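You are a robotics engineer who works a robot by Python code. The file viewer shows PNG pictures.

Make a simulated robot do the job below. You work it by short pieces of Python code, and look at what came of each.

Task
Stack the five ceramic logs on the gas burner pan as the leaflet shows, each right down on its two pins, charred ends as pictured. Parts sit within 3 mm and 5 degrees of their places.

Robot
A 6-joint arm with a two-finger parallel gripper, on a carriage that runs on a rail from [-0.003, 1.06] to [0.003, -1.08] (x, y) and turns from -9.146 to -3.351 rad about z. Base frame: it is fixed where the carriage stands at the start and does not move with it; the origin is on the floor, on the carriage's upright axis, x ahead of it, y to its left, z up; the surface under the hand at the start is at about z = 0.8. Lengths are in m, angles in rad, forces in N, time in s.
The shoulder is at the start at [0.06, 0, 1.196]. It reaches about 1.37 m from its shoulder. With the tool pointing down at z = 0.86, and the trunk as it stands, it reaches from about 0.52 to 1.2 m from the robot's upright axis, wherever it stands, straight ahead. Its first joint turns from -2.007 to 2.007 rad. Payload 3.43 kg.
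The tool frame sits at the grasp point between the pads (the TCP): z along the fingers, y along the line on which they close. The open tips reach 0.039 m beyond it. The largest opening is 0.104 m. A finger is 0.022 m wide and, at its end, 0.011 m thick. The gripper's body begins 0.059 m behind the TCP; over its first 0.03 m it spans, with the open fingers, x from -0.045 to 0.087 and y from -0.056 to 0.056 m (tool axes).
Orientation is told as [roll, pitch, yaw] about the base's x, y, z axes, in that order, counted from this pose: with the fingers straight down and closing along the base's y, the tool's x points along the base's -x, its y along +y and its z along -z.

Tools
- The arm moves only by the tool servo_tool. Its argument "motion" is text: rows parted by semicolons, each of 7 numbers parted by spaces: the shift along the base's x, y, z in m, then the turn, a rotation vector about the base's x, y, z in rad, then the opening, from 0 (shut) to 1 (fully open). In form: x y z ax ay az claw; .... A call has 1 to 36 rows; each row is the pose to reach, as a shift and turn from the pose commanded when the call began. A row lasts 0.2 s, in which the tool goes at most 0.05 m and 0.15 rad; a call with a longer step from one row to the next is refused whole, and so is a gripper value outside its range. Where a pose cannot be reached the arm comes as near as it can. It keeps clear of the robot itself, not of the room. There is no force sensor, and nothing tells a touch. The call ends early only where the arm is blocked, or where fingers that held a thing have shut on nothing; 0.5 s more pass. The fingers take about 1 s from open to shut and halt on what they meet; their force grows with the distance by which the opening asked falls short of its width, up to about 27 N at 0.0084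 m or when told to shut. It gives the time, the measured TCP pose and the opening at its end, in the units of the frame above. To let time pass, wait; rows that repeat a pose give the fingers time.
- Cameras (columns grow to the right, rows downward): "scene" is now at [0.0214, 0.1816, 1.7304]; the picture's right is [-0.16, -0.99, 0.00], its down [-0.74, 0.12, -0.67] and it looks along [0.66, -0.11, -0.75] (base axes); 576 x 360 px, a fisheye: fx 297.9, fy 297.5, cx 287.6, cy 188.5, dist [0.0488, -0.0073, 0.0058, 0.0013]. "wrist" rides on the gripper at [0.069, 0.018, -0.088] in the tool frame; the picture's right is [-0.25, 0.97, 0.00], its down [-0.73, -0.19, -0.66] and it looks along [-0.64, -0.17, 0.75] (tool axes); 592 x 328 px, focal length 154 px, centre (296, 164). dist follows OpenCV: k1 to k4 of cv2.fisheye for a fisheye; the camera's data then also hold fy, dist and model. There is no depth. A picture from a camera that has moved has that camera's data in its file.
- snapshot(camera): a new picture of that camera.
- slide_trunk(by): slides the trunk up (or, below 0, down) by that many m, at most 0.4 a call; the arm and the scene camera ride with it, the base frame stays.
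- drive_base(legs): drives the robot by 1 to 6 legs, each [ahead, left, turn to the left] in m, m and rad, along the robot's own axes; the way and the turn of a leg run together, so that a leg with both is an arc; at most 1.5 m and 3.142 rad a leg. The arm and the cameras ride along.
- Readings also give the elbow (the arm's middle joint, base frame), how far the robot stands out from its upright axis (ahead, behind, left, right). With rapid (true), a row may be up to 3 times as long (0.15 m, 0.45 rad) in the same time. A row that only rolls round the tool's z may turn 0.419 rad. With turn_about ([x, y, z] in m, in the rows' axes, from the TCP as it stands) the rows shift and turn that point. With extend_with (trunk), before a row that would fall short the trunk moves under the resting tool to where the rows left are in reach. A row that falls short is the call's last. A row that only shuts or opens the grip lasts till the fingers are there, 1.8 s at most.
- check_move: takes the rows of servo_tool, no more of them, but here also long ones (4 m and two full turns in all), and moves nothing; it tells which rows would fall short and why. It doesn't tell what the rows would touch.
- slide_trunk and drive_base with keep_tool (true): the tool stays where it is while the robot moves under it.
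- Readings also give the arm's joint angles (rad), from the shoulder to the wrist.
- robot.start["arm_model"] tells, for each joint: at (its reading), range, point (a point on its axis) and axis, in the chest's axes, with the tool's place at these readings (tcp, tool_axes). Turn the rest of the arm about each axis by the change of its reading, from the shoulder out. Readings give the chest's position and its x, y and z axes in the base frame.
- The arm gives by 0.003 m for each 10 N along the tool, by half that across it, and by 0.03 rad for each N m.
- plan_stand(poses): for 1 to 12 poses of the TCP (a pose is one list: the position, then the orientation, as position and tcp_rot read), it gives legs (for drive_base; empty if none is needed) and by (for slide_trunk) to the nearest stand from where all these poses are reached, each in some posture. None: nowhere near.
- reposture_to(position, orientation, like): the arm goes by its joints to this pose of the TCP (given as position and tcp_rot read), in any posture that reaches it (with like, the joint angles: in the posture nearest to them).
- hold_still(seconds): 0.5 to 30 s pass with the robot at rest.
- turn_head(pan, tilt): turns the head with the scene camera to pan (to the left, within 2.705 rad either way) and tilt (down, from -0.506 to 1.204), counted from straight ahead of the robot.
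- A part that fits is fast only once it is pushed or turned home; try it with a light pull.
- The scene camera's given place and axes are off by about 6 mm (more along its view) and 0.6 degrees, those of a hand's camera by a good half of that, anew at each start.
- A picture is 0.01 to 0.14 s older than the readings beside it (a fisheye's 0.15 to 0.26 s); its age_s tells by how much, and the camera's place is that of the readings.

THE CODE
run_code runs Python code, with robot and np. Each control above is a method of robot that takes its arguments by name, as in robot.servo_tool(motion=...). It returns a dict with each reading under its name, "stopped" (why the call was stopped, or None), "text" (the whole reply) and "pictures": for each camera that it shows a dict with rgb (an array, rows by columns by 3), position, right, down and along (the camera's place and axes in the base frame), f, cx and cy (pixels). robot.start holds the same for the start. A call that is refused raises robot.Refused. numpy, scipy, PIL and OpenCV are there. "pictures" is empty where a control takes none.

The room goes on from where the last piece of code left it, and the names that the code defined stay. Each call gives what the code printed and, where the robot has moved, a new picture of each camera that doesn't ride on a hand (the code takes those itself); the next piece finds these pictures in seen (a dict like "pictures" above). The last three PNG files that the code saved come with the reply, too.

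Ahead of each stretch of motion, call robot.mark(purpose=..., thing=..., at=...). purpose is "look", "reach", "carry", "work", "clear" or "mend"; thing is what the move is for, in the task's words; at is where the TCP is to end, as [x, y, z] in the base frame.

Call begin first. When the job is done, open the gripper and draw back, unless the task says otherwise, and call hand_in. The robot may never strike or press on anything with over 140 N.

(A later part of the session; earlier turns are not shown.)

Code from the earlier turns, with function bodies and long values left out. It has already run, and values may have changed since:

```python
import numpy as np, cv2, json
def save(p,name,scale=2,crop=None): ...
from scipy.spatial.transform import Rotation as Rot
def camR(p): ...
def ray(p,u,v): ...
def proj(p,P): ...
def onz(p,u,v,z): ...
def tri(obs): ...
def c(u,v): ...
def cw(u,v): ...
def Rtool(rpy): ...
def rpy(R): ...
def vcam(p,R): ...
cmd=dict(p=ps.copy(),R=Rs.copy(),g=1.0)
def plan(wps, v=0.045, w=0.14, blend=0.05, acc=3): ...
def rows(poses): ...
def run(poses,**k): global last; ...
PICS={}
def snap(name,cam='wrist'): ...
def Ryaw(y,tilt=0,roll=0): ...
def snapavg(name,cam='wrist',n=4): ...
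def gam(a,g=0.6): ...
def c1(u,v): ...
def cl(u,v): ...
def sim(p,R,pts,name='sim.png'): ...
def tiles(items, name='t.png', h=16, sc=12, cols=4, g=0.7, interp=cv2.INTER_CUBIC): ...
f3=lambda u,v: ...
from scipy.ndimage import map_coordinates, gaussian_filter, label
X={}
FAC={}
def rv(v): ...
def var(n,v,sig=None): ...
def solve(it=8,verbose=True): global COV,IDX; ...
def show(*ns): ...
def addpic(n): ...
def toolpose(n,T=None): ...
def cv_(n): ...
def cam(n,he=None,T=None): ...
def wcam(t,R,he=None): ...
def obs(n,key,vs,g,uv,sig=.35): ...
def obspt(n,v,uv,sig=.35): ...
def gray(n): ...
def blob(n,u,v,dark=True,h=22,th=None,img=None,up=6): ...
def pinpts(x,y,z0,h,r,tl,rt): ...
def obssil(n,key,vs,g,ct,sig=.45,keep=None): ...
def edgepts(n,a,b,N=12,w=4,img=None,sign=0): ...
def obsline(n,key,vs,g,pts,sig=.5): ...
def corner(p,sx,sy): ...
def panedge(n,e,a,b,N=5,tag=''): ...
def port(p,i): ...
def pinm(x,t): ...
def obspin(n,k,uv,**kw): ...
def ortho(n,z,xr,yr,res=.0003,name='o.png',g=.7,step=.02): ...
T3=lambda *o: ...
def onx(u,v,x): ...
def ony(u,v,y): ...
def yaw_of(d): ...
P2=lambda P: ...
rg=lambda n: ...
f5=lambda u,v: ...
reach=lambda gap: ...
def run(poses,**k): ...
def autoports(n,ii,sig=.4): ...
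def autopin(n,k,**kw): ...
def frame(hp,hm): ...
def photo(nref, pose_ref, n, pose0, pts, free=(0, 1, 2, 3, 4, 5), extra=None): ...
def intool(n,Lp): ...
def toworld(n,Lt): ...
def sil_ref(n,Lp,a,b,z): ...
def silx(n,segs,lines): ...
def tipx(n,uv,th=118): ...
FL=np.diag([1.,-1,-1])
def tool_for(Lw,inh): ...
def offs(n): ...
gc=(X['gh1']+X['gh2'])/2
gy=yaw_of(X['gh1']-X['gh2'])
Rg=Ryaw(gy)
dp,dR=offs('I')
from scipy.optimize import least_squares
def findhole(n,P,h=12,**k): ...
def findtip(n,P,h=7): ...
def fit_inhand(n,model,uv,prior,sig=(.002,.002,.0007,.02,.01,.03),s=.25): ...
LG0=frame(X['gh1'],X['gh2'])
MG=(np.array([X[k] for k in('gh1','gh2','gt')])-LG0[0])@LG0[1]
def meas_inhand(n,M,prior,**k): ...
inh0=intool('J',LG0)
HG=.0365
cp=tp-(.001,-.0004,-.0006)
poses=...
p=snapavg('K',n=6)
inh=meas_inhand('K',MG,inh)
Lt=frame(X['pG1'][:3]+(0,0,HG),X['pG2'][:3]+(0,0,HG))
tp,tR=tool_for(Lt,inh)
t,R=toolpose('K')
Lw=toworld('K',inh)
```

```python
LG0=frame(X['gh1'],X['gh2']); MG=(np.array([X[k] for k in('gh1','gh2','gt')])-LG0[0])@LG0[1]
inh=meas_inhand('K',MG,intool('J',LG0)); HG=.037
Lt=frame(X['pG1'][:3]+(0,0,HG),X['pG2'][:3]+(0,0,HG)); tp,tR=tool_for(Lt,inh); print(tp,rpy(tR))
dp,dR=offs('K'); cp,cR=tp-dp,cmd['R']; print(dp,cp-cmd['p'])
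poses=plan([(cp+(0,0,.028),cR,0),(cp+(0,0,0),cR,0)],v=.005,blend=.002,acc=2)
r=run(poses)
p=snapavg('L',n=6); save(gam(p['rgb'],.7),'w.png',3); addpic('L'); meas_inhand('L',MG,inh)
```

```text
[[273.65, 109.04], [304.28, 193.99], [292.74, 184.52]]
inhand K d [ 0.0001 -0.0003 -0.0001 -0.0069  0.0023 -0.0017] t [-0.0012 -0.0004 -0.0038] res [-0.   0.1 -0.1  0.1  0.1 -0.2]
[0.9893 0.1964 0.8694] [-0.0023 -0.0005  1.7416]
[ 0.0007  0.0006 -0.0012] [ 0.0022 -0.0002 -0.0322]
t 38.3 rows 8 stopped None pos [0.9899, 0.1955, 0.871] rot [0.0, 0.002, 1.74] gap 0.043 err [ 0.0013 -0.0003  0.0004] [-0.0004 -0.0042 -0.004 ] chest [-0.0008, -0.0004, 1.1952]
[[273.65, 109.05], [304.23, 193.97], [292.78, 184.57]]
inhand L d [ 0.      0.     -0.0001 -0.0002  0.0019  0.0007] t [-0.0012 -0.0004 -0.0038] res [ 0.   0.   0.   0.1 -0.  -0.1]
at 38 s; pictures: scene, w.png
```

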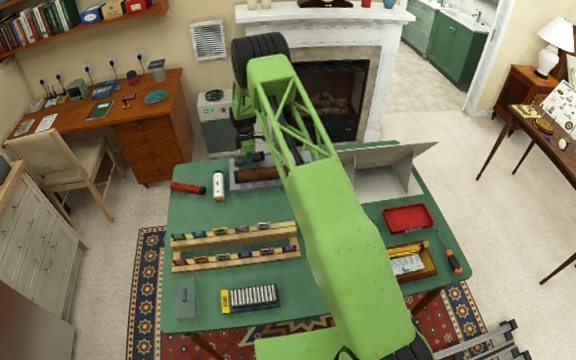

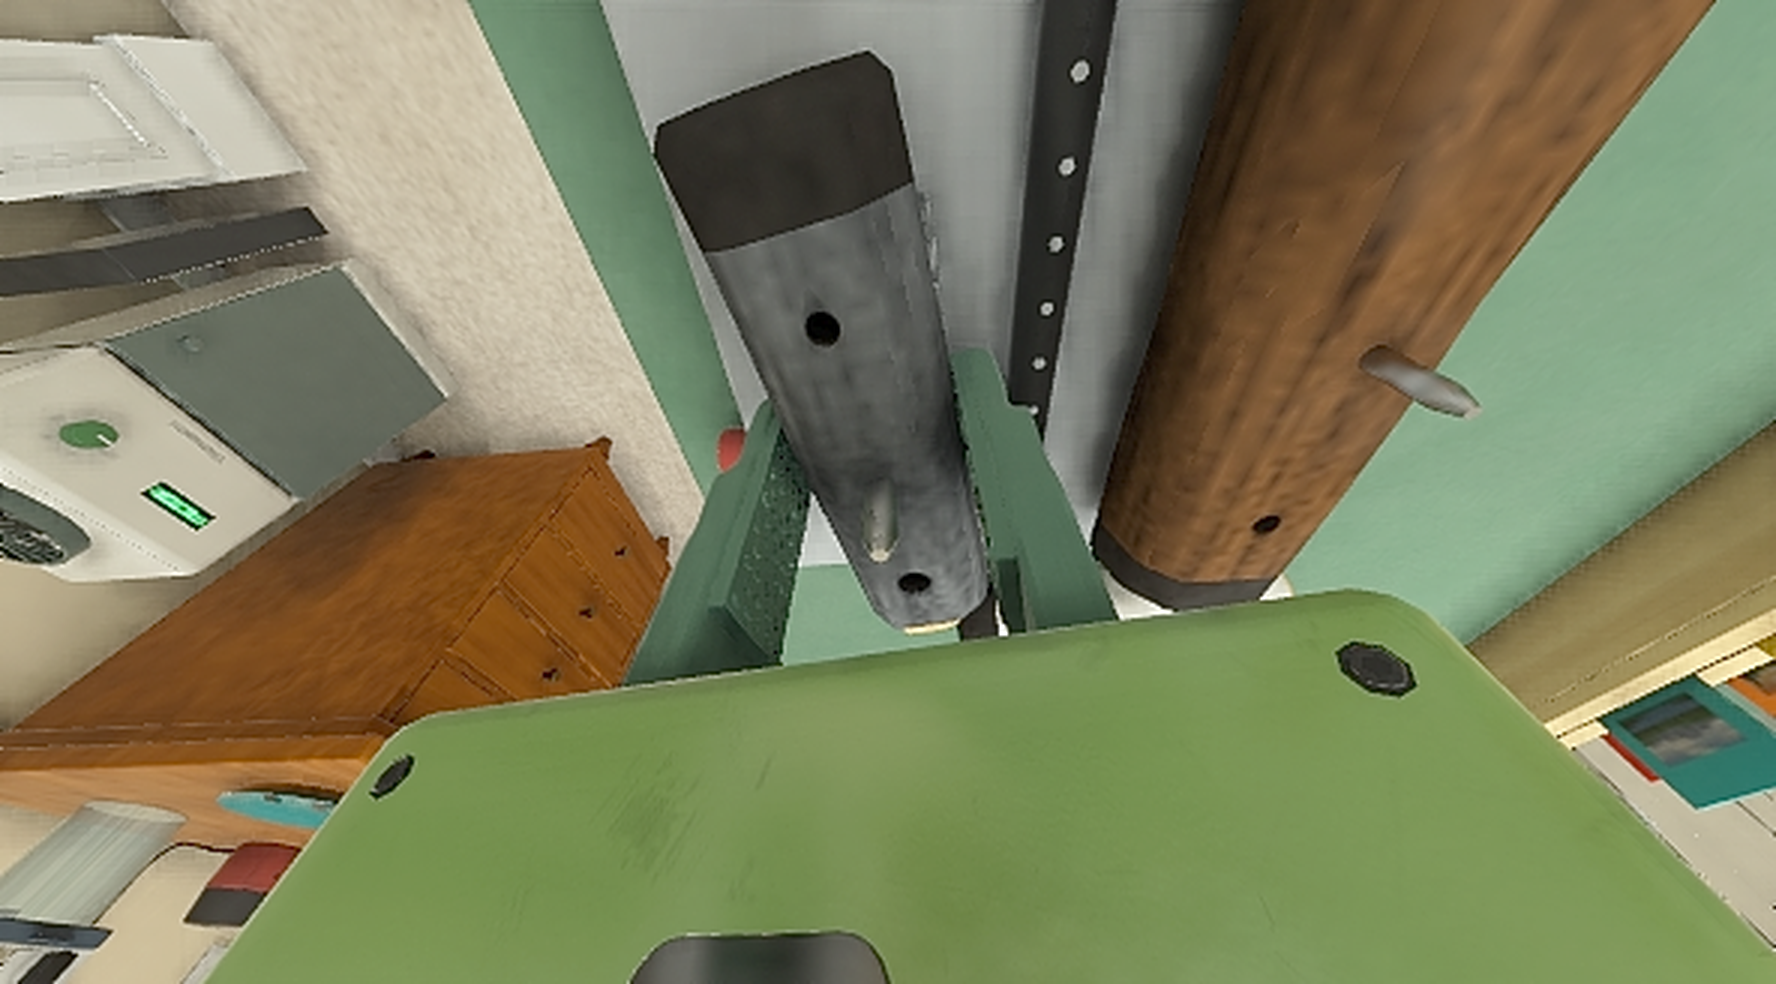

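```python
robot.mark(purpose='clear',thing='grey ceramic log',at=list(cmd['p']+(0,0,.08)))
go=.056/.104
r=run([(cmd['p'],cmd['R'],go)]); p=snapavg('L2',n=6); addpic('L2'); meas_inhand('L2',MG,inh,sig=(.002,.002,.002,.01,.01,.03))
gc=(X['wh1']+X['wh2'])/2; gy=yaw_of(X['wh1']-X['wh2']); print(gc,gy)
robot.mark(purpose='reach',thing='white ceramic log',at=[gc[0],gc[1],0.834])
poses=plan([(cmd['p']+(0,0,.085),cmd['R'],go),((gc[0]+.005,gc[1]-.005,.945),Ryaw(gy+.2),go),((gc[0],gc[1],.905),Ryaw(gy),go)],v=.035,blend=.03)
print(robot.check_move(motion=rows(poses))['text'])
for p,R,g in poses: print(p,rpy(R)[2].round(2))
r=run(poses)
p=snapavg('M',n=6); save(gam(p['rgb'],.7),'w.png',3)
```

```text
t 38.8 rows 1 stopped None pos [0.9899, 0.1955, 0.871] rot [0.0, 0.002, 1.74] gap 0.0563 err [ 0.0013 -0.0003  0.0004] [-0.0004 -0.0042 -0.004 ] chest [-0.0009, -0.0005, 1.1952]
[[273.64, 108.13], [304.02, 193.01], [293.42, 182.05]]
inhand L2 d [-0.0002 -0.0001  0.0018  0.0165 -0.0089 -0.0031] t [-0.0015 -0.0005 -0.0019] res [ 0.5 -0.2  0.8 -0.8 -1.2  0.9]
[0.8844 0.3345 0.8365] 0.020771068782970303
would fall short: row 15, 16, 17 (row 15: the arm would meet the robot's body; short by 0.014 m and 0.105 rad; no clear posture reaches the last pose from here; it does with the tool turned by [0.0, 0.262, 0.0] rad about the base axes; with extend_with the robot looks for a place from which the rows are in reach)
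[0.9886 0.1958 0.882 ] 1.74
[0.9886 0.1958 0.905 ] 1.74
[0.9882 0.1964 0.9377] 1.74
[0.9836 0.2026 0.9539] 1.67
[0.9749 0.2143 0.9541] 1.53
[0.9659 0.2264 0.9532] 1.4
[0.957  0.2384 0.9522] 1.26
[0.948  0.2505 0.9512] 1.12
[0.9391 0.2626 0.9503] 0.98
[0.9301 0.2746 0.9493] 0.85
[0.9212 0.2867 0.9484] 0.71
[0.9122 0.2988 0.9474] 0.57
[0.9033 0.3109 0.9465] 0.43
[0.8944 0.3228 0.9452] 0.3
[0.888  0.3309 0.9318] 0.16
[0.8856 0.3334 0.9142] 0.07
[0.8844 0.3345 0.905 ] 0.02
t 42.1 rows 17 stopped None pos [0.8943, 0.3234, 0.942] rot [0.002, -0.003, 0.268] gap 0.0563 err [ 0.0099 -0.0111  0.037 ] [ 0.0024 -0.0027  0.2472] chest [-0.001, -0.0006, 1.1952]
at 42 s; pictures: scene, w.png
```

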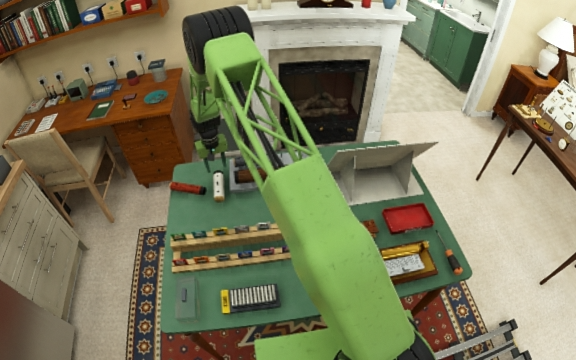

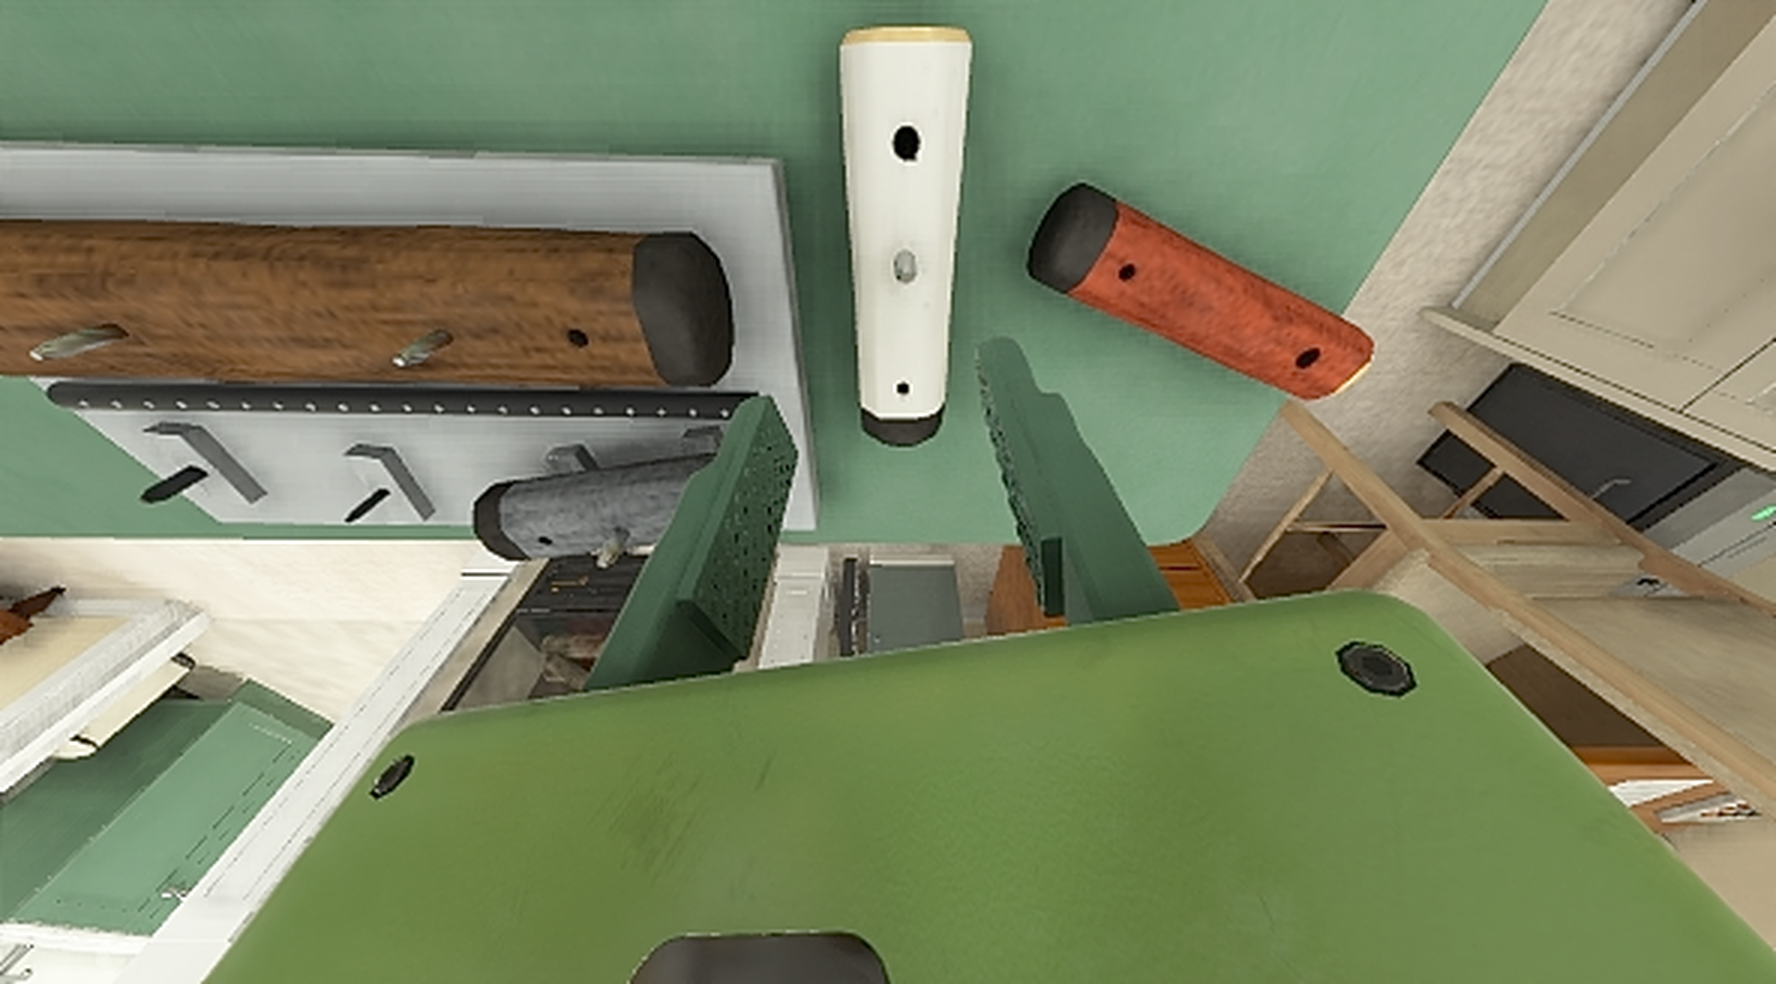

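```python
print(last['text'])
addpic('M')
for k in('wh1','wh2','rh1','rh2'): print(k,proj(cam('M'),X[k])*3)
for k,q in dict(wh1=(906,143),wh2=(903,388),rh2=(1127,272),rh1=(1308,358)).items(): obspt('M',k,blob('M',*f3(*q),h=10,img=PICS['M']['rgb'][...,0].astype(float))[0],.25)
autoports('M',range(1,20)); obspin('M','pW2',f3(368,504),th=70)
panedge('M','yp',f3(774,175),f3(813,520),6)
solve(); show('he','TM','wh1','wh2','rh1','rh2','pW1','pW2')
for a_,b_ in [('pW1','pW2'),('wh1','wh2'),('rh1','rh2')]: print(a_,b_,np.linalg.norm(X[a_][:2]-X[b_][:2]))
wc=(X['wh1']+X['wh2'])/2; rc=(X['rh1']+X['rh2'])/2
need=[[wc[0],wc[1],.833,0,0,.02],[wc[0],wc[1],.95,0,0,.02],[.99,.005,.87,0,0,1.42],[rc[0],rc[1],.832,0,0,1.2],[rc[0],rc[1],.96,0,0,1.2],[.94,.185,.9,0,0,.24],[.94,.03,.9,0,0,-.6]]
print(robot.plan_stand(poses=need)['text']); print(robot.plan_stand(poses=need+[[.97,-.45,.832,0,0,1.5]])['text'])
```

```text
time_s: 42.1
position: [0.8943, 0.3234, 0.942]
tcp_rot: [0.002, -0.003, 0.268]
finger_gap: 0.0563
joint angles: [-0.37, 1.014, 0.0, 1.569, 0.003, 0.555, 0.098]
elbow: [0.6291, 0.2221, 1.5242]
out of reach, approached as far as the arm can: row 15 (row 15: the arm would meet the robot's body; short by 0.014 m and 0.105 rad)
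joints allow a turn about the tool's z of: [2.793, -2.967]
trunk travel left (down, up): [-0.811, 0.179]
robot x, y, heading: [0.0011, 0.0035, 0.003]
stands out: [0.965, 0.247, 1.29, 1.31]
chest position: [-0.001, -0.0006, 1.1952]
chest axes: [[1.0, -0.0002, 0.0], [0.0002, 1.0, 0.0001], [0.0, -0.0001, 1.0]]
head pan, tilt: [-0.159, 0.843]
wh1 [[911.9304 140.4778]]
wh2 [[906.864  386.6343]]
rh1 [[1307.325   357.0372]]
rh2 [[1129.7861  271.1743]]
ports M 12 [[-0.1, 3.3], [-0.5, 3.1], [0.7, -1.3], [0.2, 3.2], [-0.0, 3.3], [-0.0, 3.3], [-0.1, 3.4], [-0.0, 3.5], [-0.0, 3.5], [0.0, 3.4], [-0.2, -1.0], [-0.0, 3.6], [-0.1, 3.6], [-0.4, -1.0], [-0.4, -0.9], [0.0, 3.6], [-0.5, -1.0], [-0.7, -0.8], [-0.7, -0.9]]
cost 523.7 dof 737
  BAD pt_s1_pW2 [0.1 3.2]
  BAD pt_s1_pG1 [0.5 3.2]
  BAD pt_M_ports [ 1.2 -2.6  2.1 -2.4 -0.1 -3.   0.3 -3.3  0.1 -3.6  0.  -3.9 -0.2 -4.2
 -0.4 -4.3 -0.7 -4.4 -0.9 -5.1 -0.8 -5.4 -1.5 -5.8]
  BAD sil_M_pW2 [ 0.7  2.7  4.4  5.8  6.7  6.1  4.7  2.7  0.2 -2.3 -3.6 -4.8 -4.9 -4.8
 -3.4 -1.3]
he [-0.0031  0.0017  0.0026  0.     -0.0019  0.0048 -0.0013  0.    ] +- [0.27 0.22 1.23 0.74 1.07 0.85 1.3  1.  ]
TM [-0.0004  0.0005 -0.0001  0.0018 -0.0001 -0.0038] +- [0.28 0.28 0.27 0.93 1.14 0.82]
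wh1 [0.8392 0.3328 0.8364] +- [0.3  0.37 1.29]
wh2 [0.9296 0.3343 0.8365] +- [0.39 0.43 1.29]
rh1 [0.9164 0.5165 0.8316] +- [0.64 1.02 1.43]
rh2 [0.8803 0.4221 0.8316] +- [0.39 0.6  1.38]
pW1 [ 0.9839 -0.0388  0.8357  0.0235  0.0036] +- [0.22 0.27 1.24 0.24 0.09]
pW2 [0.9971 0.05   0.8357 0.0235 0.0023] +- [0.21 0.22 1.24 0.25 0.08]
pW1 pW2 0.08979290442888889
wh1 wh2 0.09039636972367306
rh1 rh2 0.10098542964271927
legs: [[-0.0003, 0.15, 0.0]]
by: 0.0
legs: None
by: None
at 42 s; pictures: scene
```

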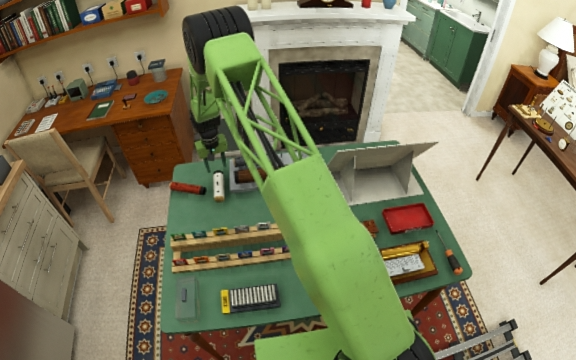

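```python
def autoports(n,ii,sig=.4,r=2):
    ii=np.array(ii); pp=proj(cam(n),port(X['port'],ii)); G=gray(n); D=gaussian_filter(G,.9)-gaussian_filter(G,2.0); uv=[]
    ax=np.arange(-r,r+.01,.05)
    for q in pp:
        uu,vv=np.meshgrid(q[0]+ax,q[1]+ax); P=map_coordinates(D,[vv,uu],order=3); k=P.argmax(); uv.append((uu.ravel()[k],vv.ravel()[k]))
    uv=np.array(uv); d=uv-pp; ok=np.linalg.norm(d-np.median(d,0),axis=1)<1.2; print('ports',n,ok.sum(),np.round(d,1).tolist())
    obs(n,'ports',['port'],lambda p,i=ii[ok]:port(p,i),uv[ok],sig)
del FAC['pt_M_ports']; solve(verbose=False); autoports('M',range(0,20),r=1.3)
solve(); show('he','TM','wh1','wh2','rh1','rh2','pW1','pW2')
robot.mark(purpose='reach',thing='white ceramic log',at=[wc[0],wc[1],0.834])
r=robot.drive_base(legs=[[0,0.18,0]],keep_tool=True); print(r['text']); last=r
```

```text
ports M 20 [[0.3, -0.3], [0.5, -0.3], [0.2, -0.4], [0.3, -0.3], [-0.2, -0.6], [0.0, -0.3], [0.0, -0.3], [0.0, -0.4], [0.0, -0.3], [-0.2, -0.2], [0.0, -0.3], [-0.2, -0.2], [-0.2, -0.2], [-0.2, -0.3], [-0.2, -0.2], [-0.2, -0.2], [-0.3, -0.3], [-0.2, -0.2], [-0.3, -0.1], [-0.4, -0.2]]
cost 259.3 dof 753
  BAD pt_s1_pW2 [-0.   3.2]
  BAD pt_s1_pG1 [0.3 3.3]
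he [-0.0031  0.0015  0.0012  0.0017 -0.0026  0.0024 -0.0005  0.    ] +- [0.27 0.21 1.23 0.73 1.05 0.85 1.29 1.  ]
TM [ 0.0004  0.0005  0.0005 -0.0033 -0.0008  0.0009] +- [0.28 0.28 0.27 0.89 1.13 0.79]
wh1 [0.8403 0.3315 0.8385] +- [0.29 0.35 1.28]
wh2 [0.93   0.3333 0.8385] +- [0.38 0.41 1.28]
rh1 [0.9158 0.5147 0.8335] +- [0.63 1.01 1.43]
rh2 [0.8806 0.4208 0.8335] +- [0.38 0.59 1.38]
pW1 [ 0.9838 -0.0387  0.837   0.0236  0.0036] +- [0.22 0.27 1.24 0.24 0.09]
pW2 [0.9972 0.0501 0.837  0.0236 0.0023] +- [0.21 0.22 1.24 0.24 0.08]
time_s: 46.5
position: [0.8943, 0.3239, 0.9421]
tcp_rot: [0.005, -0.004, 0.273]
finger_gap: 0.0563
joint angles: [-0.171, 0.972, 0.0, 1.7, 0.007, 0.466, -0.11]
elbow: [0.647, 0.282, 1.5477]
trunk travel left (down, up): [-0.811, 0.179]
robot x, y, heading: [-0.0024, 0.183, -0.002]
stands out: [0.958, 0.247, 1.111, 1.49]
chest position: [0.0007, 0.1797, 1.1945]
chest axes: [[1.0, 0.0001, 0.0001], [-0.0001, 1.0, 0.0], [-0.0001, 0.0, 1.0]]
head pan, tilt: [-0.159, 0.843]
at 46 s; pictures: scene
```

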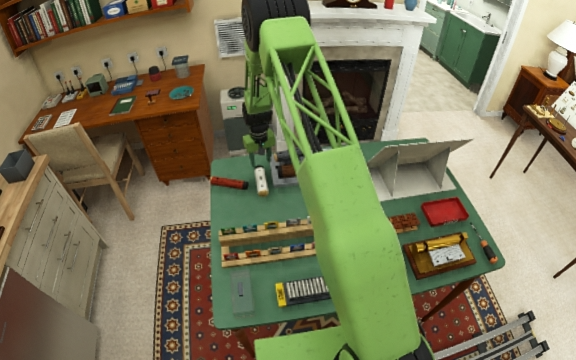

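```python
p=snapavg('N',n=6); addpic('N')
for k in('wh1','wh2','rh1','rh2'):
    q=findhole('N',X[k],h=10,img=p['rgb'][...,0].astype(float)); print(k,onz(cam('N'),*q,X[k][2])-X[k]); obspt('N',k,q,.25)
solve(verbose=False); autoports('N',range(0,20),r=1.3); autopin('N','pW2',th=70)
solve(); show('he','TN','TM','wh1','wh2')
cmd['p'],cmd['R']=toolpose('N'); p['cmd']=dict(cmd); print(cmd)
LW0=frame(X['wh1'],X['wh2'])
for q in [(840,45),(972,42),(858,400),(946,400),(848,220),(959,220)]: print(q,(onz(cam('M'),*f3(*q),.818)-LW0[0])@LW0[1])
for q in [(905,30),(900,446)]: print(q,(onz(cam('M'),*f3(*q),.837)-LW0[0])@LW0[1])
print((onz(cam('M'),*f3(905,273),.858)-LW0[0])@LW0[1])
def go_(poses):
    t=robot.check_move(motion=rows(poses))['text']; assert t.startswith('every row'),t
    return run(poses)
```

```text
wh1 [-0.0007  0.0003  0.    ]
wh2 [-0.0007  0.0003  0.    ]
rh1 [-0.0006  0.      0.    ]
rh2 [-0.0007  0.0003  0.    ]
ports N 20 [[0.7, -0.7], [0.6, -0.5], [0.5, -0.5], [0.6, -0.4], [0.5, -0.7], [0.5, -0.6], [0.2, -0.6], [0.3, -0.4], [0.2, -0.7], [0.2, -0.6], [0.2, -0.4], [0.2, -0.6], [0.1, -0.4], [0.1, -0.3], [0.1, -0.4], [0.0, -0.4], [0.0, -0.4], [0.2, -0.3], [-0.1, -0.2], [0.1, -0.2]]
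cost 272.0 dof 823
  BAD pt_s1_pW2 [-0.   3.2]
  BAD pt_s1_pG1 [0.4 3.3]
he [-0.0031  0.0016  0.001   0.0021 -0.0027  0.0021 -0.0005  0.    ] +- [0.26 0.2  1.21 0.67 1.03 0.79 1.27 1.  ]
TN [ 0.0005 -0.0001  0.0004 -0.001  -0.0004  0.0008] +- [0.23 0.24 0.23 0.81 1.12 0.7 ]
TM [ 0.0003  0.0005  0.0004 -0.003  -0.0006  0.0008] +- [0.23 0.23 0.23 0.81 1.11 0.7 ]
wh1 [0.8402 0.3315 0.8387] +- [0.23 0.28 1.26]
wh2 [0.93   0.3333 0.8387] +- [0.34 0.32 1.26]
{'p': array([0.8939, 0.324 , 0.9421]), 'R': array([[-0.9629, -0.2698,  0.0031],
       [-0.2698,  0.9629,  0.004 ],
       [-0.0041,  0.003 , -1.    ]]), 'g': 0.5384615384615385}
(840, 45) [ 0.0693  0.0216 -0.0206]
(972, 42) [ 0.0696 -0.0216 -0.0206]
(858, 400) [-0.0627  0.0225 -0.0207]
(946, 400) [-0.0631 -0.023  -0.0207]
(848, 220) [ 0.019   0.0223 -0.0207]
(959, 220) [ 0.0186 -0.0221 -0.0207]
(905, 30) [ 0.0714  0.0009 -0.0016]
(900, 446) [-0.0784  0.0011 -0.0017]
[0.0103 0.0005 0.0193]
at 46 s; pictures: none, as the robot has not moved
```

```python
gc=(X['wh1']+X['wh2'])/2; gy=yaw_of(X['wh1']-X['wh2']); Rg=Ryaw(gy)
tp=gc+Rg@[-.002,.0003,0]; tp[2]=.835; cp=tp
poses=plan([(cp+(0,0,.055),Rg,go),(cp,Rg,go)],v=.022,w=.1,blend=.02)
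r=go_(poses); p=snapavg('O',n=6); addpic('O')
q=[findhole('O',X[k]) for k in('wh1','wh2')]; print([onz(cam('O'),*a,X[k][2])-X[k] for a,k in zip(q,('wh1','wh2'))]); print(intool('O',LW0)[0])
assert np.linalg.norm(np.array(r['position'])-tp)<.004
r=run([(cmd['p'],cmd['R'],0.0)]); p=snapavg('O2',n=6); addpic('O2')
save(np.hstack([gam(PICS[n]['rgb'][0:250,160:430],1) for n in('O','O2')]),'a.png',3.3)
```

```text
t 48.3 rows 8 stopped None pos [0.8851, 0.3321, 0.8344] rot [0.002, 0.001, 0.021] gap 0.0563 err [-0.002  -0.0007 -0.0006] [0.002  0.001  0.0001] chest [0.0009, 0.1798, 1.1945]
[array([-0.0015, -0.0005,  0.    ]), array([-0.0027, -0.0006,  0.    ])]
[ 0.0002  0.0008 -0.0042]
t 49.4 rows 1 stopped None pos [0.8871, 0.334, 0.8347] rot [0.004, 0.001, 0.021] gap 0.0432 err [ 0.      0.0012 -0.0003] [0.004  0.0011 0.0001] chest [0.0008, 0.1798, 1.1945]
at 49 s; pictures: scene, a.png
```

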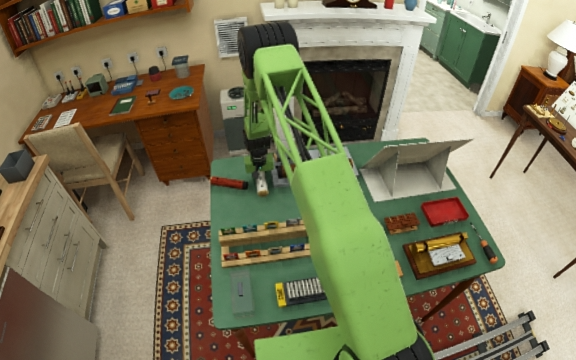

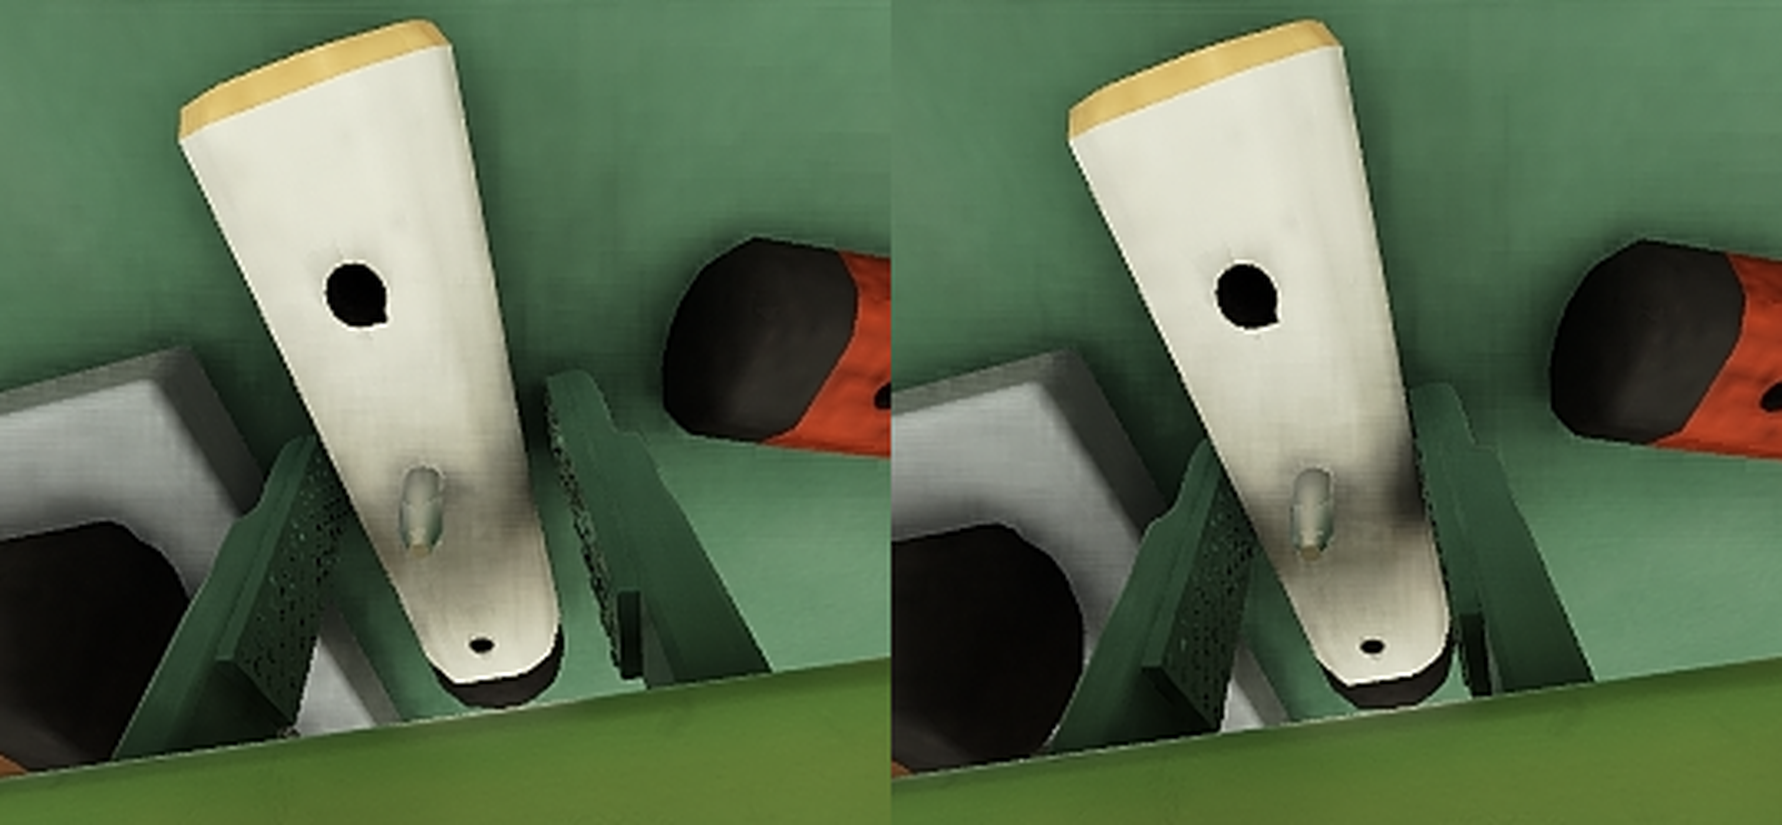

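```python
for k in('wh1','wh2'): obspt('O',k,findhole('O',X[k],h=16),.3)
solve(); show('he','TO','wh1','wh2')
def whitemodel():
    LW0=frame(X['wh1'],X['wh2']); return LW0,(np.array([X[k] for k in('wh1','wh2')])-LW0[0])@LW0[1]
def findhole(n,P,h=16,**k): return blob(n,*proj(cam(n),P)[0],h=h,**k)[0]
LW0,MW=whitemodel(); print(MW)
inh=meas_inhand('O2',MW,intool('O',LW0),sig=(.002,.002,.0005,.005,.005,.03)); HW=.0375
Lt=frame(X['pW1'][:3]+(0,0,HW),X['pW2'][:3]+(0,0,HW)); tp,tR=tool_for(Lt,inh); print(tp,rpy(tR))
robot.mark(purpose='carry',thing='white ceramic log',at=list(tp))
cp=tp.copy()
poses=plan([(cmd['p']+(0,0,.125),Ryaw(.1),0),(cp+(0,0.005,.082),Ryaw(1.38),0),(cp+(0,0,.033),tR,0)],v=.034,blend=.045)
for p,R,g in poses: print(p,rpy(R)[2].round(2))
r=go_(poses); p=snapavg('P',n=6); save(gam(p['rgb'],.7),'w.png',3)
```

```text
cost 300.5 dof 839
  BAD pt_s1_pW2 [-0.   3.2]
  BAD pt_s1_pG1 [0.4 3.3]
he [-0.0034  0.0015  0.0006  0.002  -0.0019  0.0013 -0.001   0.    ] +- [0.25 0.19 1.21 0.66 1.   0.77 1.25 1.  ]
TO [ 0.0008  0.0005  0.0004 -0.0002  0.0001 -0.0003] +- [0.24 0.23 0.28 1.2  1.19 1.16]
wh1 [0.8399 0.3313 0.8388] +- [0.2  0.24 1.25]
wh2 [0.9297 0.3333 0.8387] +- [0.33 0.27 1.24]
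[[ 0.0449 -0.     -0.    ]
 [-0.0449 -0.     -0.    ]]
[[267.49, 89.51], [305.41, 195.5]]
inhand O2 d [-0.     -0.0002  0.     -0.      0.0002  0.0007] t [ 0.0013  0.     -0.0038] res [-0. -0.  0.  0.]
[0.9907 0.0069 0.8712] [ 0.0023 -0.0003  1.4229]
[0.8871 0.3328 0.8457] 0.03
[0.8871 0.3328 0.867 ] 0.04
[0.8871 0.3328 0.8989] 0.06
[0.8875 0.3314 0.9295] 0.08
[0.891  0.3206 0.9499] 0.11
[0.898  0.2991 0.9587] 0.23
[0.9076 0.2692 0.9587] 0.35
[0.9174 0.2388 0.958 ] 0.47
[0.9272 0.2084 0.9574] 0.6
[0.9371 0.178  0.9567] 0.72
[0.9469 0.1475 0.9561] 0.84
[0.9567 0.1171 0.9554] 0.96
[0.9665 0.0867 0.9548] 1.08
[0.9764 0.0563 0.9541] 1.2
[0.9859 0.0267 0.9525] 1.32
[0.9905 0.0106 0.9355] 1.4
[0.9907 0.008  0.9148] 1.41
[0.9907 0.0069 0.9042] 1.42
t 53.3 rows 18 stopped None pos [0.9909, 0.0068, 0.9051] rot [0.001, 0.005, 1.418] gap 0.0432 err [ 0.0002 -0.0001  0.0009] [-0.0055 -0.0005 -0.0049] chest [0.0008, 0.1798, 1.1945]
at 53 s; pictures: scene, w.png
```

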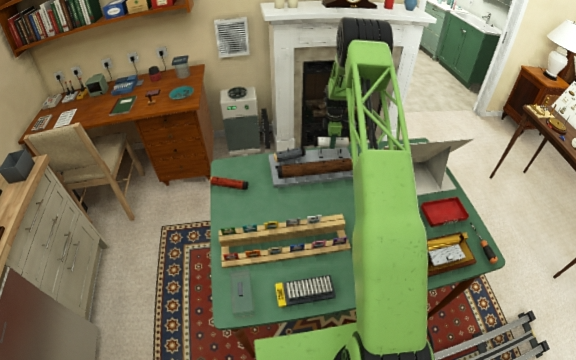

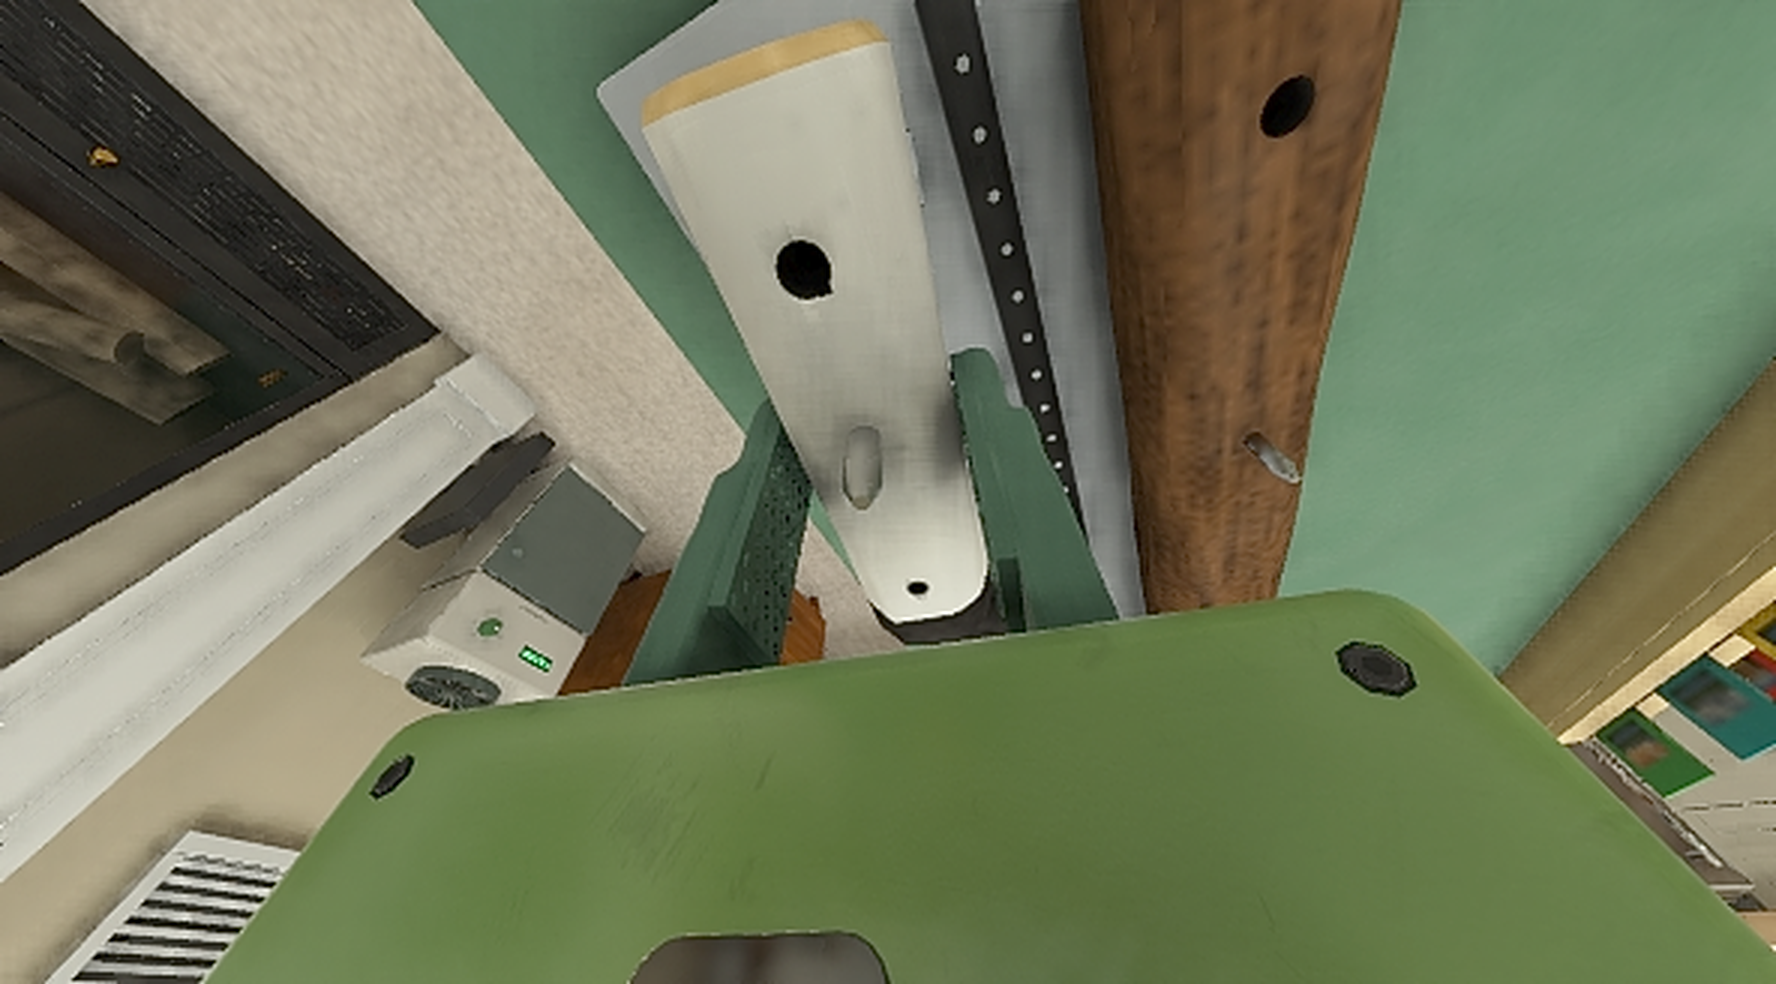

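```python
addpic('P'); autoports('P',range(0,9),r=2.5); panedge('P','far',f3(603,102),f3(660,190),3); panedge('P','ym',f3(610,80),f3(705,10),3)
autoports('L',range(13,17),r=2.5); panedge('L','far',f3(603,5),f3(652,140),3)
# placed brown log: holes and pin tips
for k,v in dict(Bp=[.891,.221,.872],Bm=[.89,-.02,.872],Btp=[.891,.175,.892],Btm=[.8905,.063,.892],Gt=[.989,.199,.892],G1=[.9957,.16,.873]).items(): var(k,v,[.01]*3)
for n,k,q in [('K','Bp',(1199,452)),('L','Bp',(1267,523)),('M','Bp',(577,338)),('P','Bm',(1287,106)),('M','G1',(544,540))]: obspt(n,k,blob(n,*f3(*q),h=18 if k=='Bm' else 8)[0],.3)
for n,k,q in [('K','Btp',(1324,331)),('L','Btp',(1473,410)),('M','Btp',(399,362)),('M','Btm',(37,356)),('P','Btm',(1297,480)),('M','Gt',(603,564))]: obspt(n,k,f3(*q),.5)
autoports('L2',range(13,17),r=2.5); obspt('L2','G1',[273.64,108.13],.3); obspt('L2','Gt',[292.8,183.3],.6)
solve(); show('he','TP','pW1','pW2','pBp','pBm','pG1','Bp','Bm','Btp','Btm','Gt','G1')
tiles([(n,*proj(cam(n),X[k])[0],[proj(cam(n),X[k])]) for n,k in [('K','Btp'),('L','Btp'),('M','Btp'),('M','Btm'),('P','Btm'),('M','Gt'),('L2','Gt'),('N','Gt')]],h=12,sc=16)
LW0,MW=whitemodel(); inh=meas_inhand('P',MW,intool('O',LW0),sig=(.002,.002,.0005,.005,.005,.03))
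Lt=frame(X['pW1'][:3]+(0,0,HW),X['pW2'][:3]+(0,0,HW)); tp,tR=tool_for(Lt,inh); print(tp,rpy(tR))
t,R=toolpose('P'); print(t,rpy(R)); Lw=toworld('P',inh)
for i,k in ((0,'pW1'),(1,'pW2')): print(Lw[0]+Lw[1]@(MW[i]-(0,0,HW))-X[k][:3])
```

```text
ports P 9 [[-0.1, -2.0], [-0.2, -1.4], [-0.2, -1.0], [-0.2, -0.9], [-0.2, -0.9], [-0.2, -0.8], [-0.2, -0.9], [-0.2, -0.8], [-0.1, -0.8]]
ports L 4 [[-1.1, -2.1], [-1.2, -1.5], [-1.5, -1.0], [-1.2, -0.8]]
ports L2 4 [[-1.0, -2.3], [-1.1, -1.5], [-1.4, -0.9], [-1.2, -0.8]]
cost 332.0 dof 914
  BAD pt_s1_pW2 [0.  3.2]
  BAD pt_s1_pG1 [0.4 3.3]
he [-0.0037  0.0017  0.0008  0.0022 -0.0015  0.002  -0.0016  0.    ] +- [0.22 0.16 1.15 0.64 0.97 0.71 1.21 1.  ]
TP [ 0.0004  0.0002  0.0003 -0.0007 -0.0013  0.0003] +- [0.21 0.22 0.24 1.14 1.16 1.04]
pW1 [ 0.984  -0.0391  0.8373  0.0236  0.0036] +- [0.18 0.23 1.16 0.23 0.09]
pW2 [0.9974 0.0497 0.8373 0.0236 0.0023] +- [0.16 0.19 1.16 0.23 0.07]
pBp [0.8916 0.2196 0.8258 0.0244 0.0022] +- [0.35 0.35 1.15 0.35 0.18]
pBm [ 0.8911 -0.0213  0.8259  0.0244  0.0035] +- [0.19 0.23 1.15 0.34 0.1 ]
pG1 [0.9957 0.1599 0.8373 0.0236 0.0025] +- [0.2  0.26 1.16 0.25 0.11]
Bp [0.8925 0.2195 0.8749] +- [0.25 0.27 1.17]
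Bm [ 0.8896 -0.02    0.8722] +- [5.04 2.37 8.33]
Btp [0.8925 0.1741 0.8942] +- [0.38 0.27 1.18]
Btm [0.8914 0.0644 0.8943] +- [0.38 0.54 1.19]
Gt [0.9889 0.1991 0.8944] +- [0.39 0.51 1.24]
G1 [0.9957 0.1593 0.8748] +- [0.26 0.25 1.21]
[[267.52, 89.59], [305.45, 195.61]]
inhand P d [-0.0001 -0.0002 -0.0001  0.     -0.0003  0.0004] t [ 0.0009  0.0002 -0.0036] res [ 0.   0.  -0.  -0.1]
[0.9909 0.0061 0.8712] [0.0023 0.0006 1.4224]
[0.9909 0.0066 0.9049] [0.0025 0.0043 1.4186]
[-0.0002  0.0004  0.0338]
[0.0001 0.0004 0.0335]
at 53 s; pictures: t.png
```

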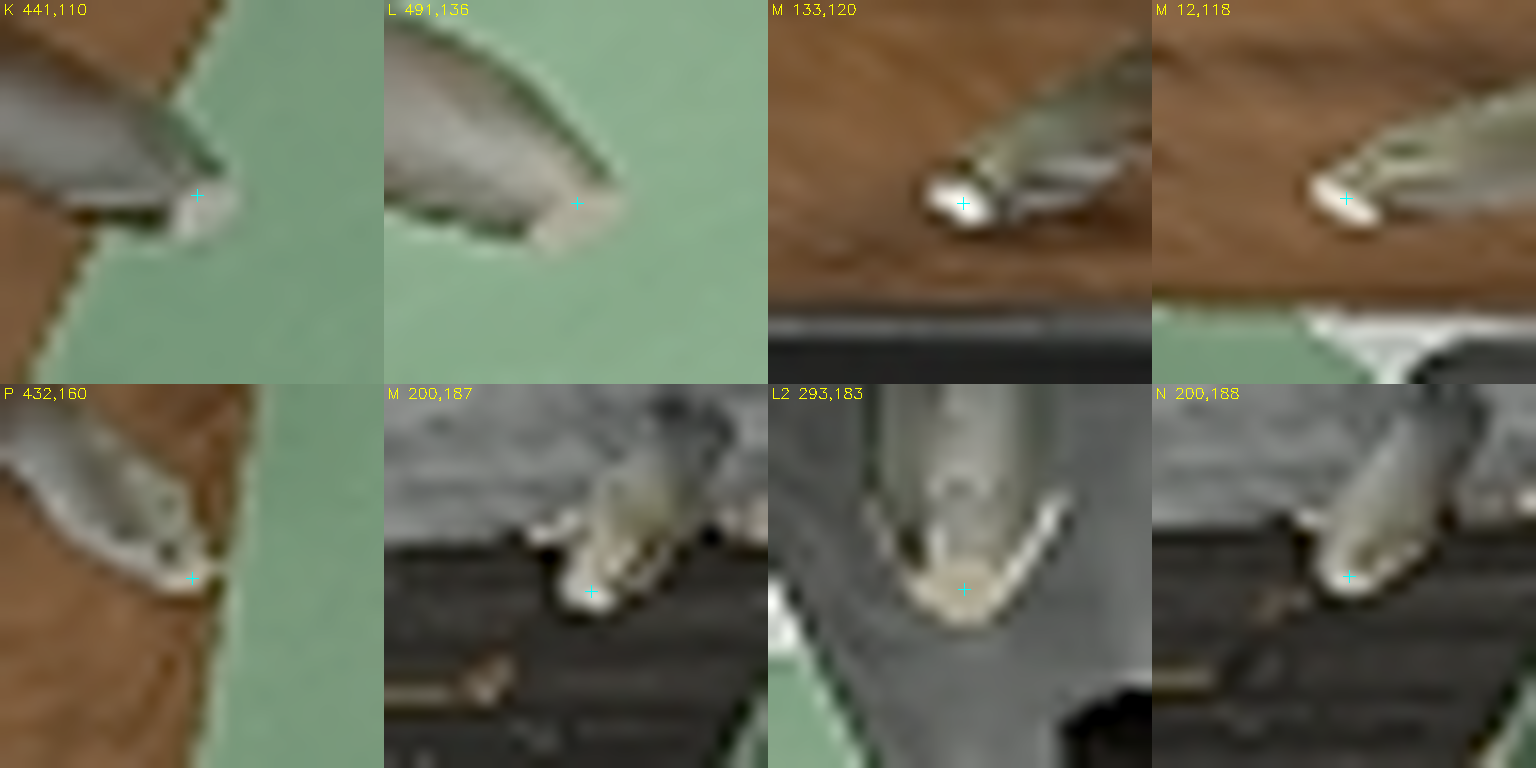

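```python
print(X['bh_p'],X['gh1'],X['wh1'],X['rh1'])
dp,dR=offs('P'); cp,cR=tp-dp,cmd['R']; print(dp,cp-cmd['p'])
poses=plan([(cp+(0,0,.028),cR,0),(cp+(0,0,-.0003),cR,0)],v=.0055,blend=.002,acc=2)
r=go_(poses)
p=snapavg('Q',n=6); save(gam(p['rgb'],.7),'w.png',3); addpic('Q'); meas_inhand('Q',MW,inh,sig=(.002,.002,.002,.005,.02,.03))
```

```text
[0.6893 0.2651 0.8482] [ 0.9629 -0.2184  0.8384] [0.8401 0.3315 0.8384] [0.9157 0.5149 0.8335]
[ 0.0002 -0.0003  0.0007] [ 0.     -0.0005 -0.0337]
t 55.1 rows 8 stopped None pos [0.9911, 0.0058, 0.8712] rot [0.001, 0.001, 1.425] gap 0.0432 err [ 0.0004 -0.0006  0.001 ] [-0.0015 -0.0011  0.0021] chest [0.0008, 0.1798, 1.1945]
[[267.5, 89.6], [305.45, 195.61]]
inhand Q d [ 0.     -0.     -0.      0.     -0.0001 -0.0001] t [ 0.0009  0.0002 -0.0036] res [ 0.  0. -0. -0.]
at 55 s; pictures: scene, w.png
```

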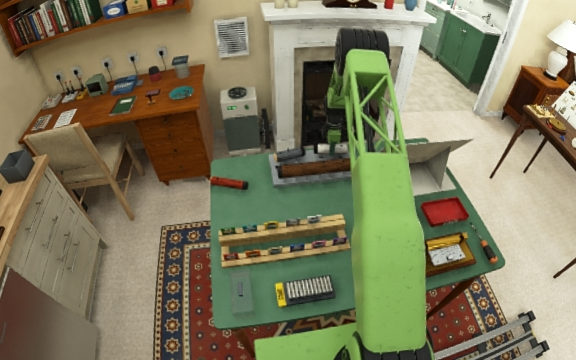

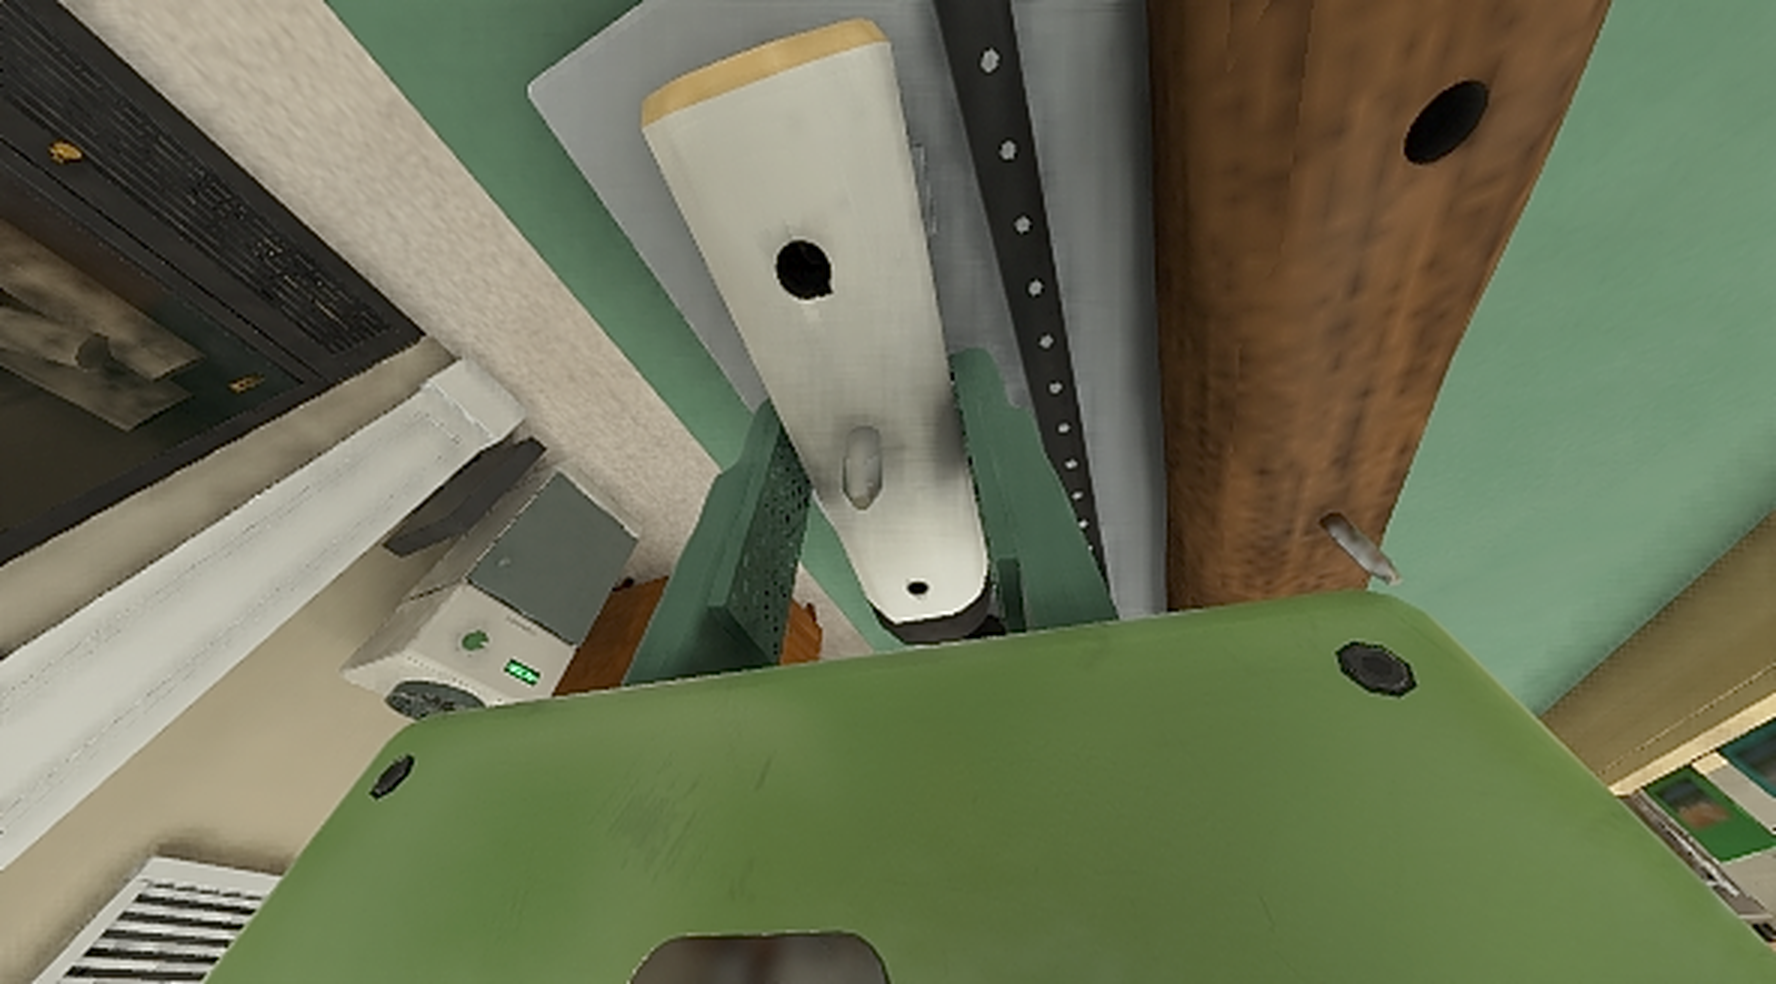

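```python
robot.mark(purpose='clear',thing='white ceramic log',at=list(cmd['p']+(0,0,.08)))
go=.053/.104
r=run([(cmd['p'],cmd['R'],go)]); p=snapavg('Q2',n=6); addpic('Q2'); meas_inhand('Q2',MW,inh,sig=(.002,.002,.002,.01,.01,.03))
LR0=frame(X['rh2'],X['rh1'])
for q in [(1082,184),(1030,273),(1200,247),(1150,332),(1345,320),(1300,396)]: print(q,(onz(cam('M'),*f3(*q),.817)-LR0[0])@LR0[1])
for q in [(1358,381),(1090,262)]: print(q,(onz(cam('M'),*f3(*q),.832)-LR0[0])@LR0[1])
ortho('M',.817,(.82,.98),(.36,.58),res=.0002)
save(np.hstack([gam(PICS[n]['rgb'][0:250,160:430],1) for n in('Q','Q2')]),'a.png',3.3)
```

```text
t 55.7 rows 1 stopped None pos [0.9911, 0.0066, 0.8707] rot [0.001, 0.001, 1.425] gap 0.0531 err [0.0004 0.0002 0.0005] [-0.0015 -0.0011  0.0021] chest [0.0007, 0.1798, 1.1945]
[[267.16, 89.93], [305.38, 196.58]]
inhand Q2 d [ 0.0001 -0.0001 -0.001   0.     -0.0017  0.001 ] t [ 0.001   0.0001 -0.0046] res [ 0.   0.  -0.  -0.1]
(1082, 184) [ 0.079  -0.018  -0.0165]
(1030, 273) [ 0.0799  0.0169 -0.0165]
(1200, 247) [ 0.0195 -0.0175 -0.0165]
(1150, 332) [ 0.0132  0.0188 -0.0165]
(1345, 320) [-0.0666 -0.0182 -0.0165]
(1300, 396) [-0.0832  0.0176 -0.0165]
(1358, 381) [-0.0842 -0.0004 -0.0015]
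(1090, 262) [ 0.0657  0.0024 -0.0015]
at 56 s; pictures: scene, o.png, a.png
```

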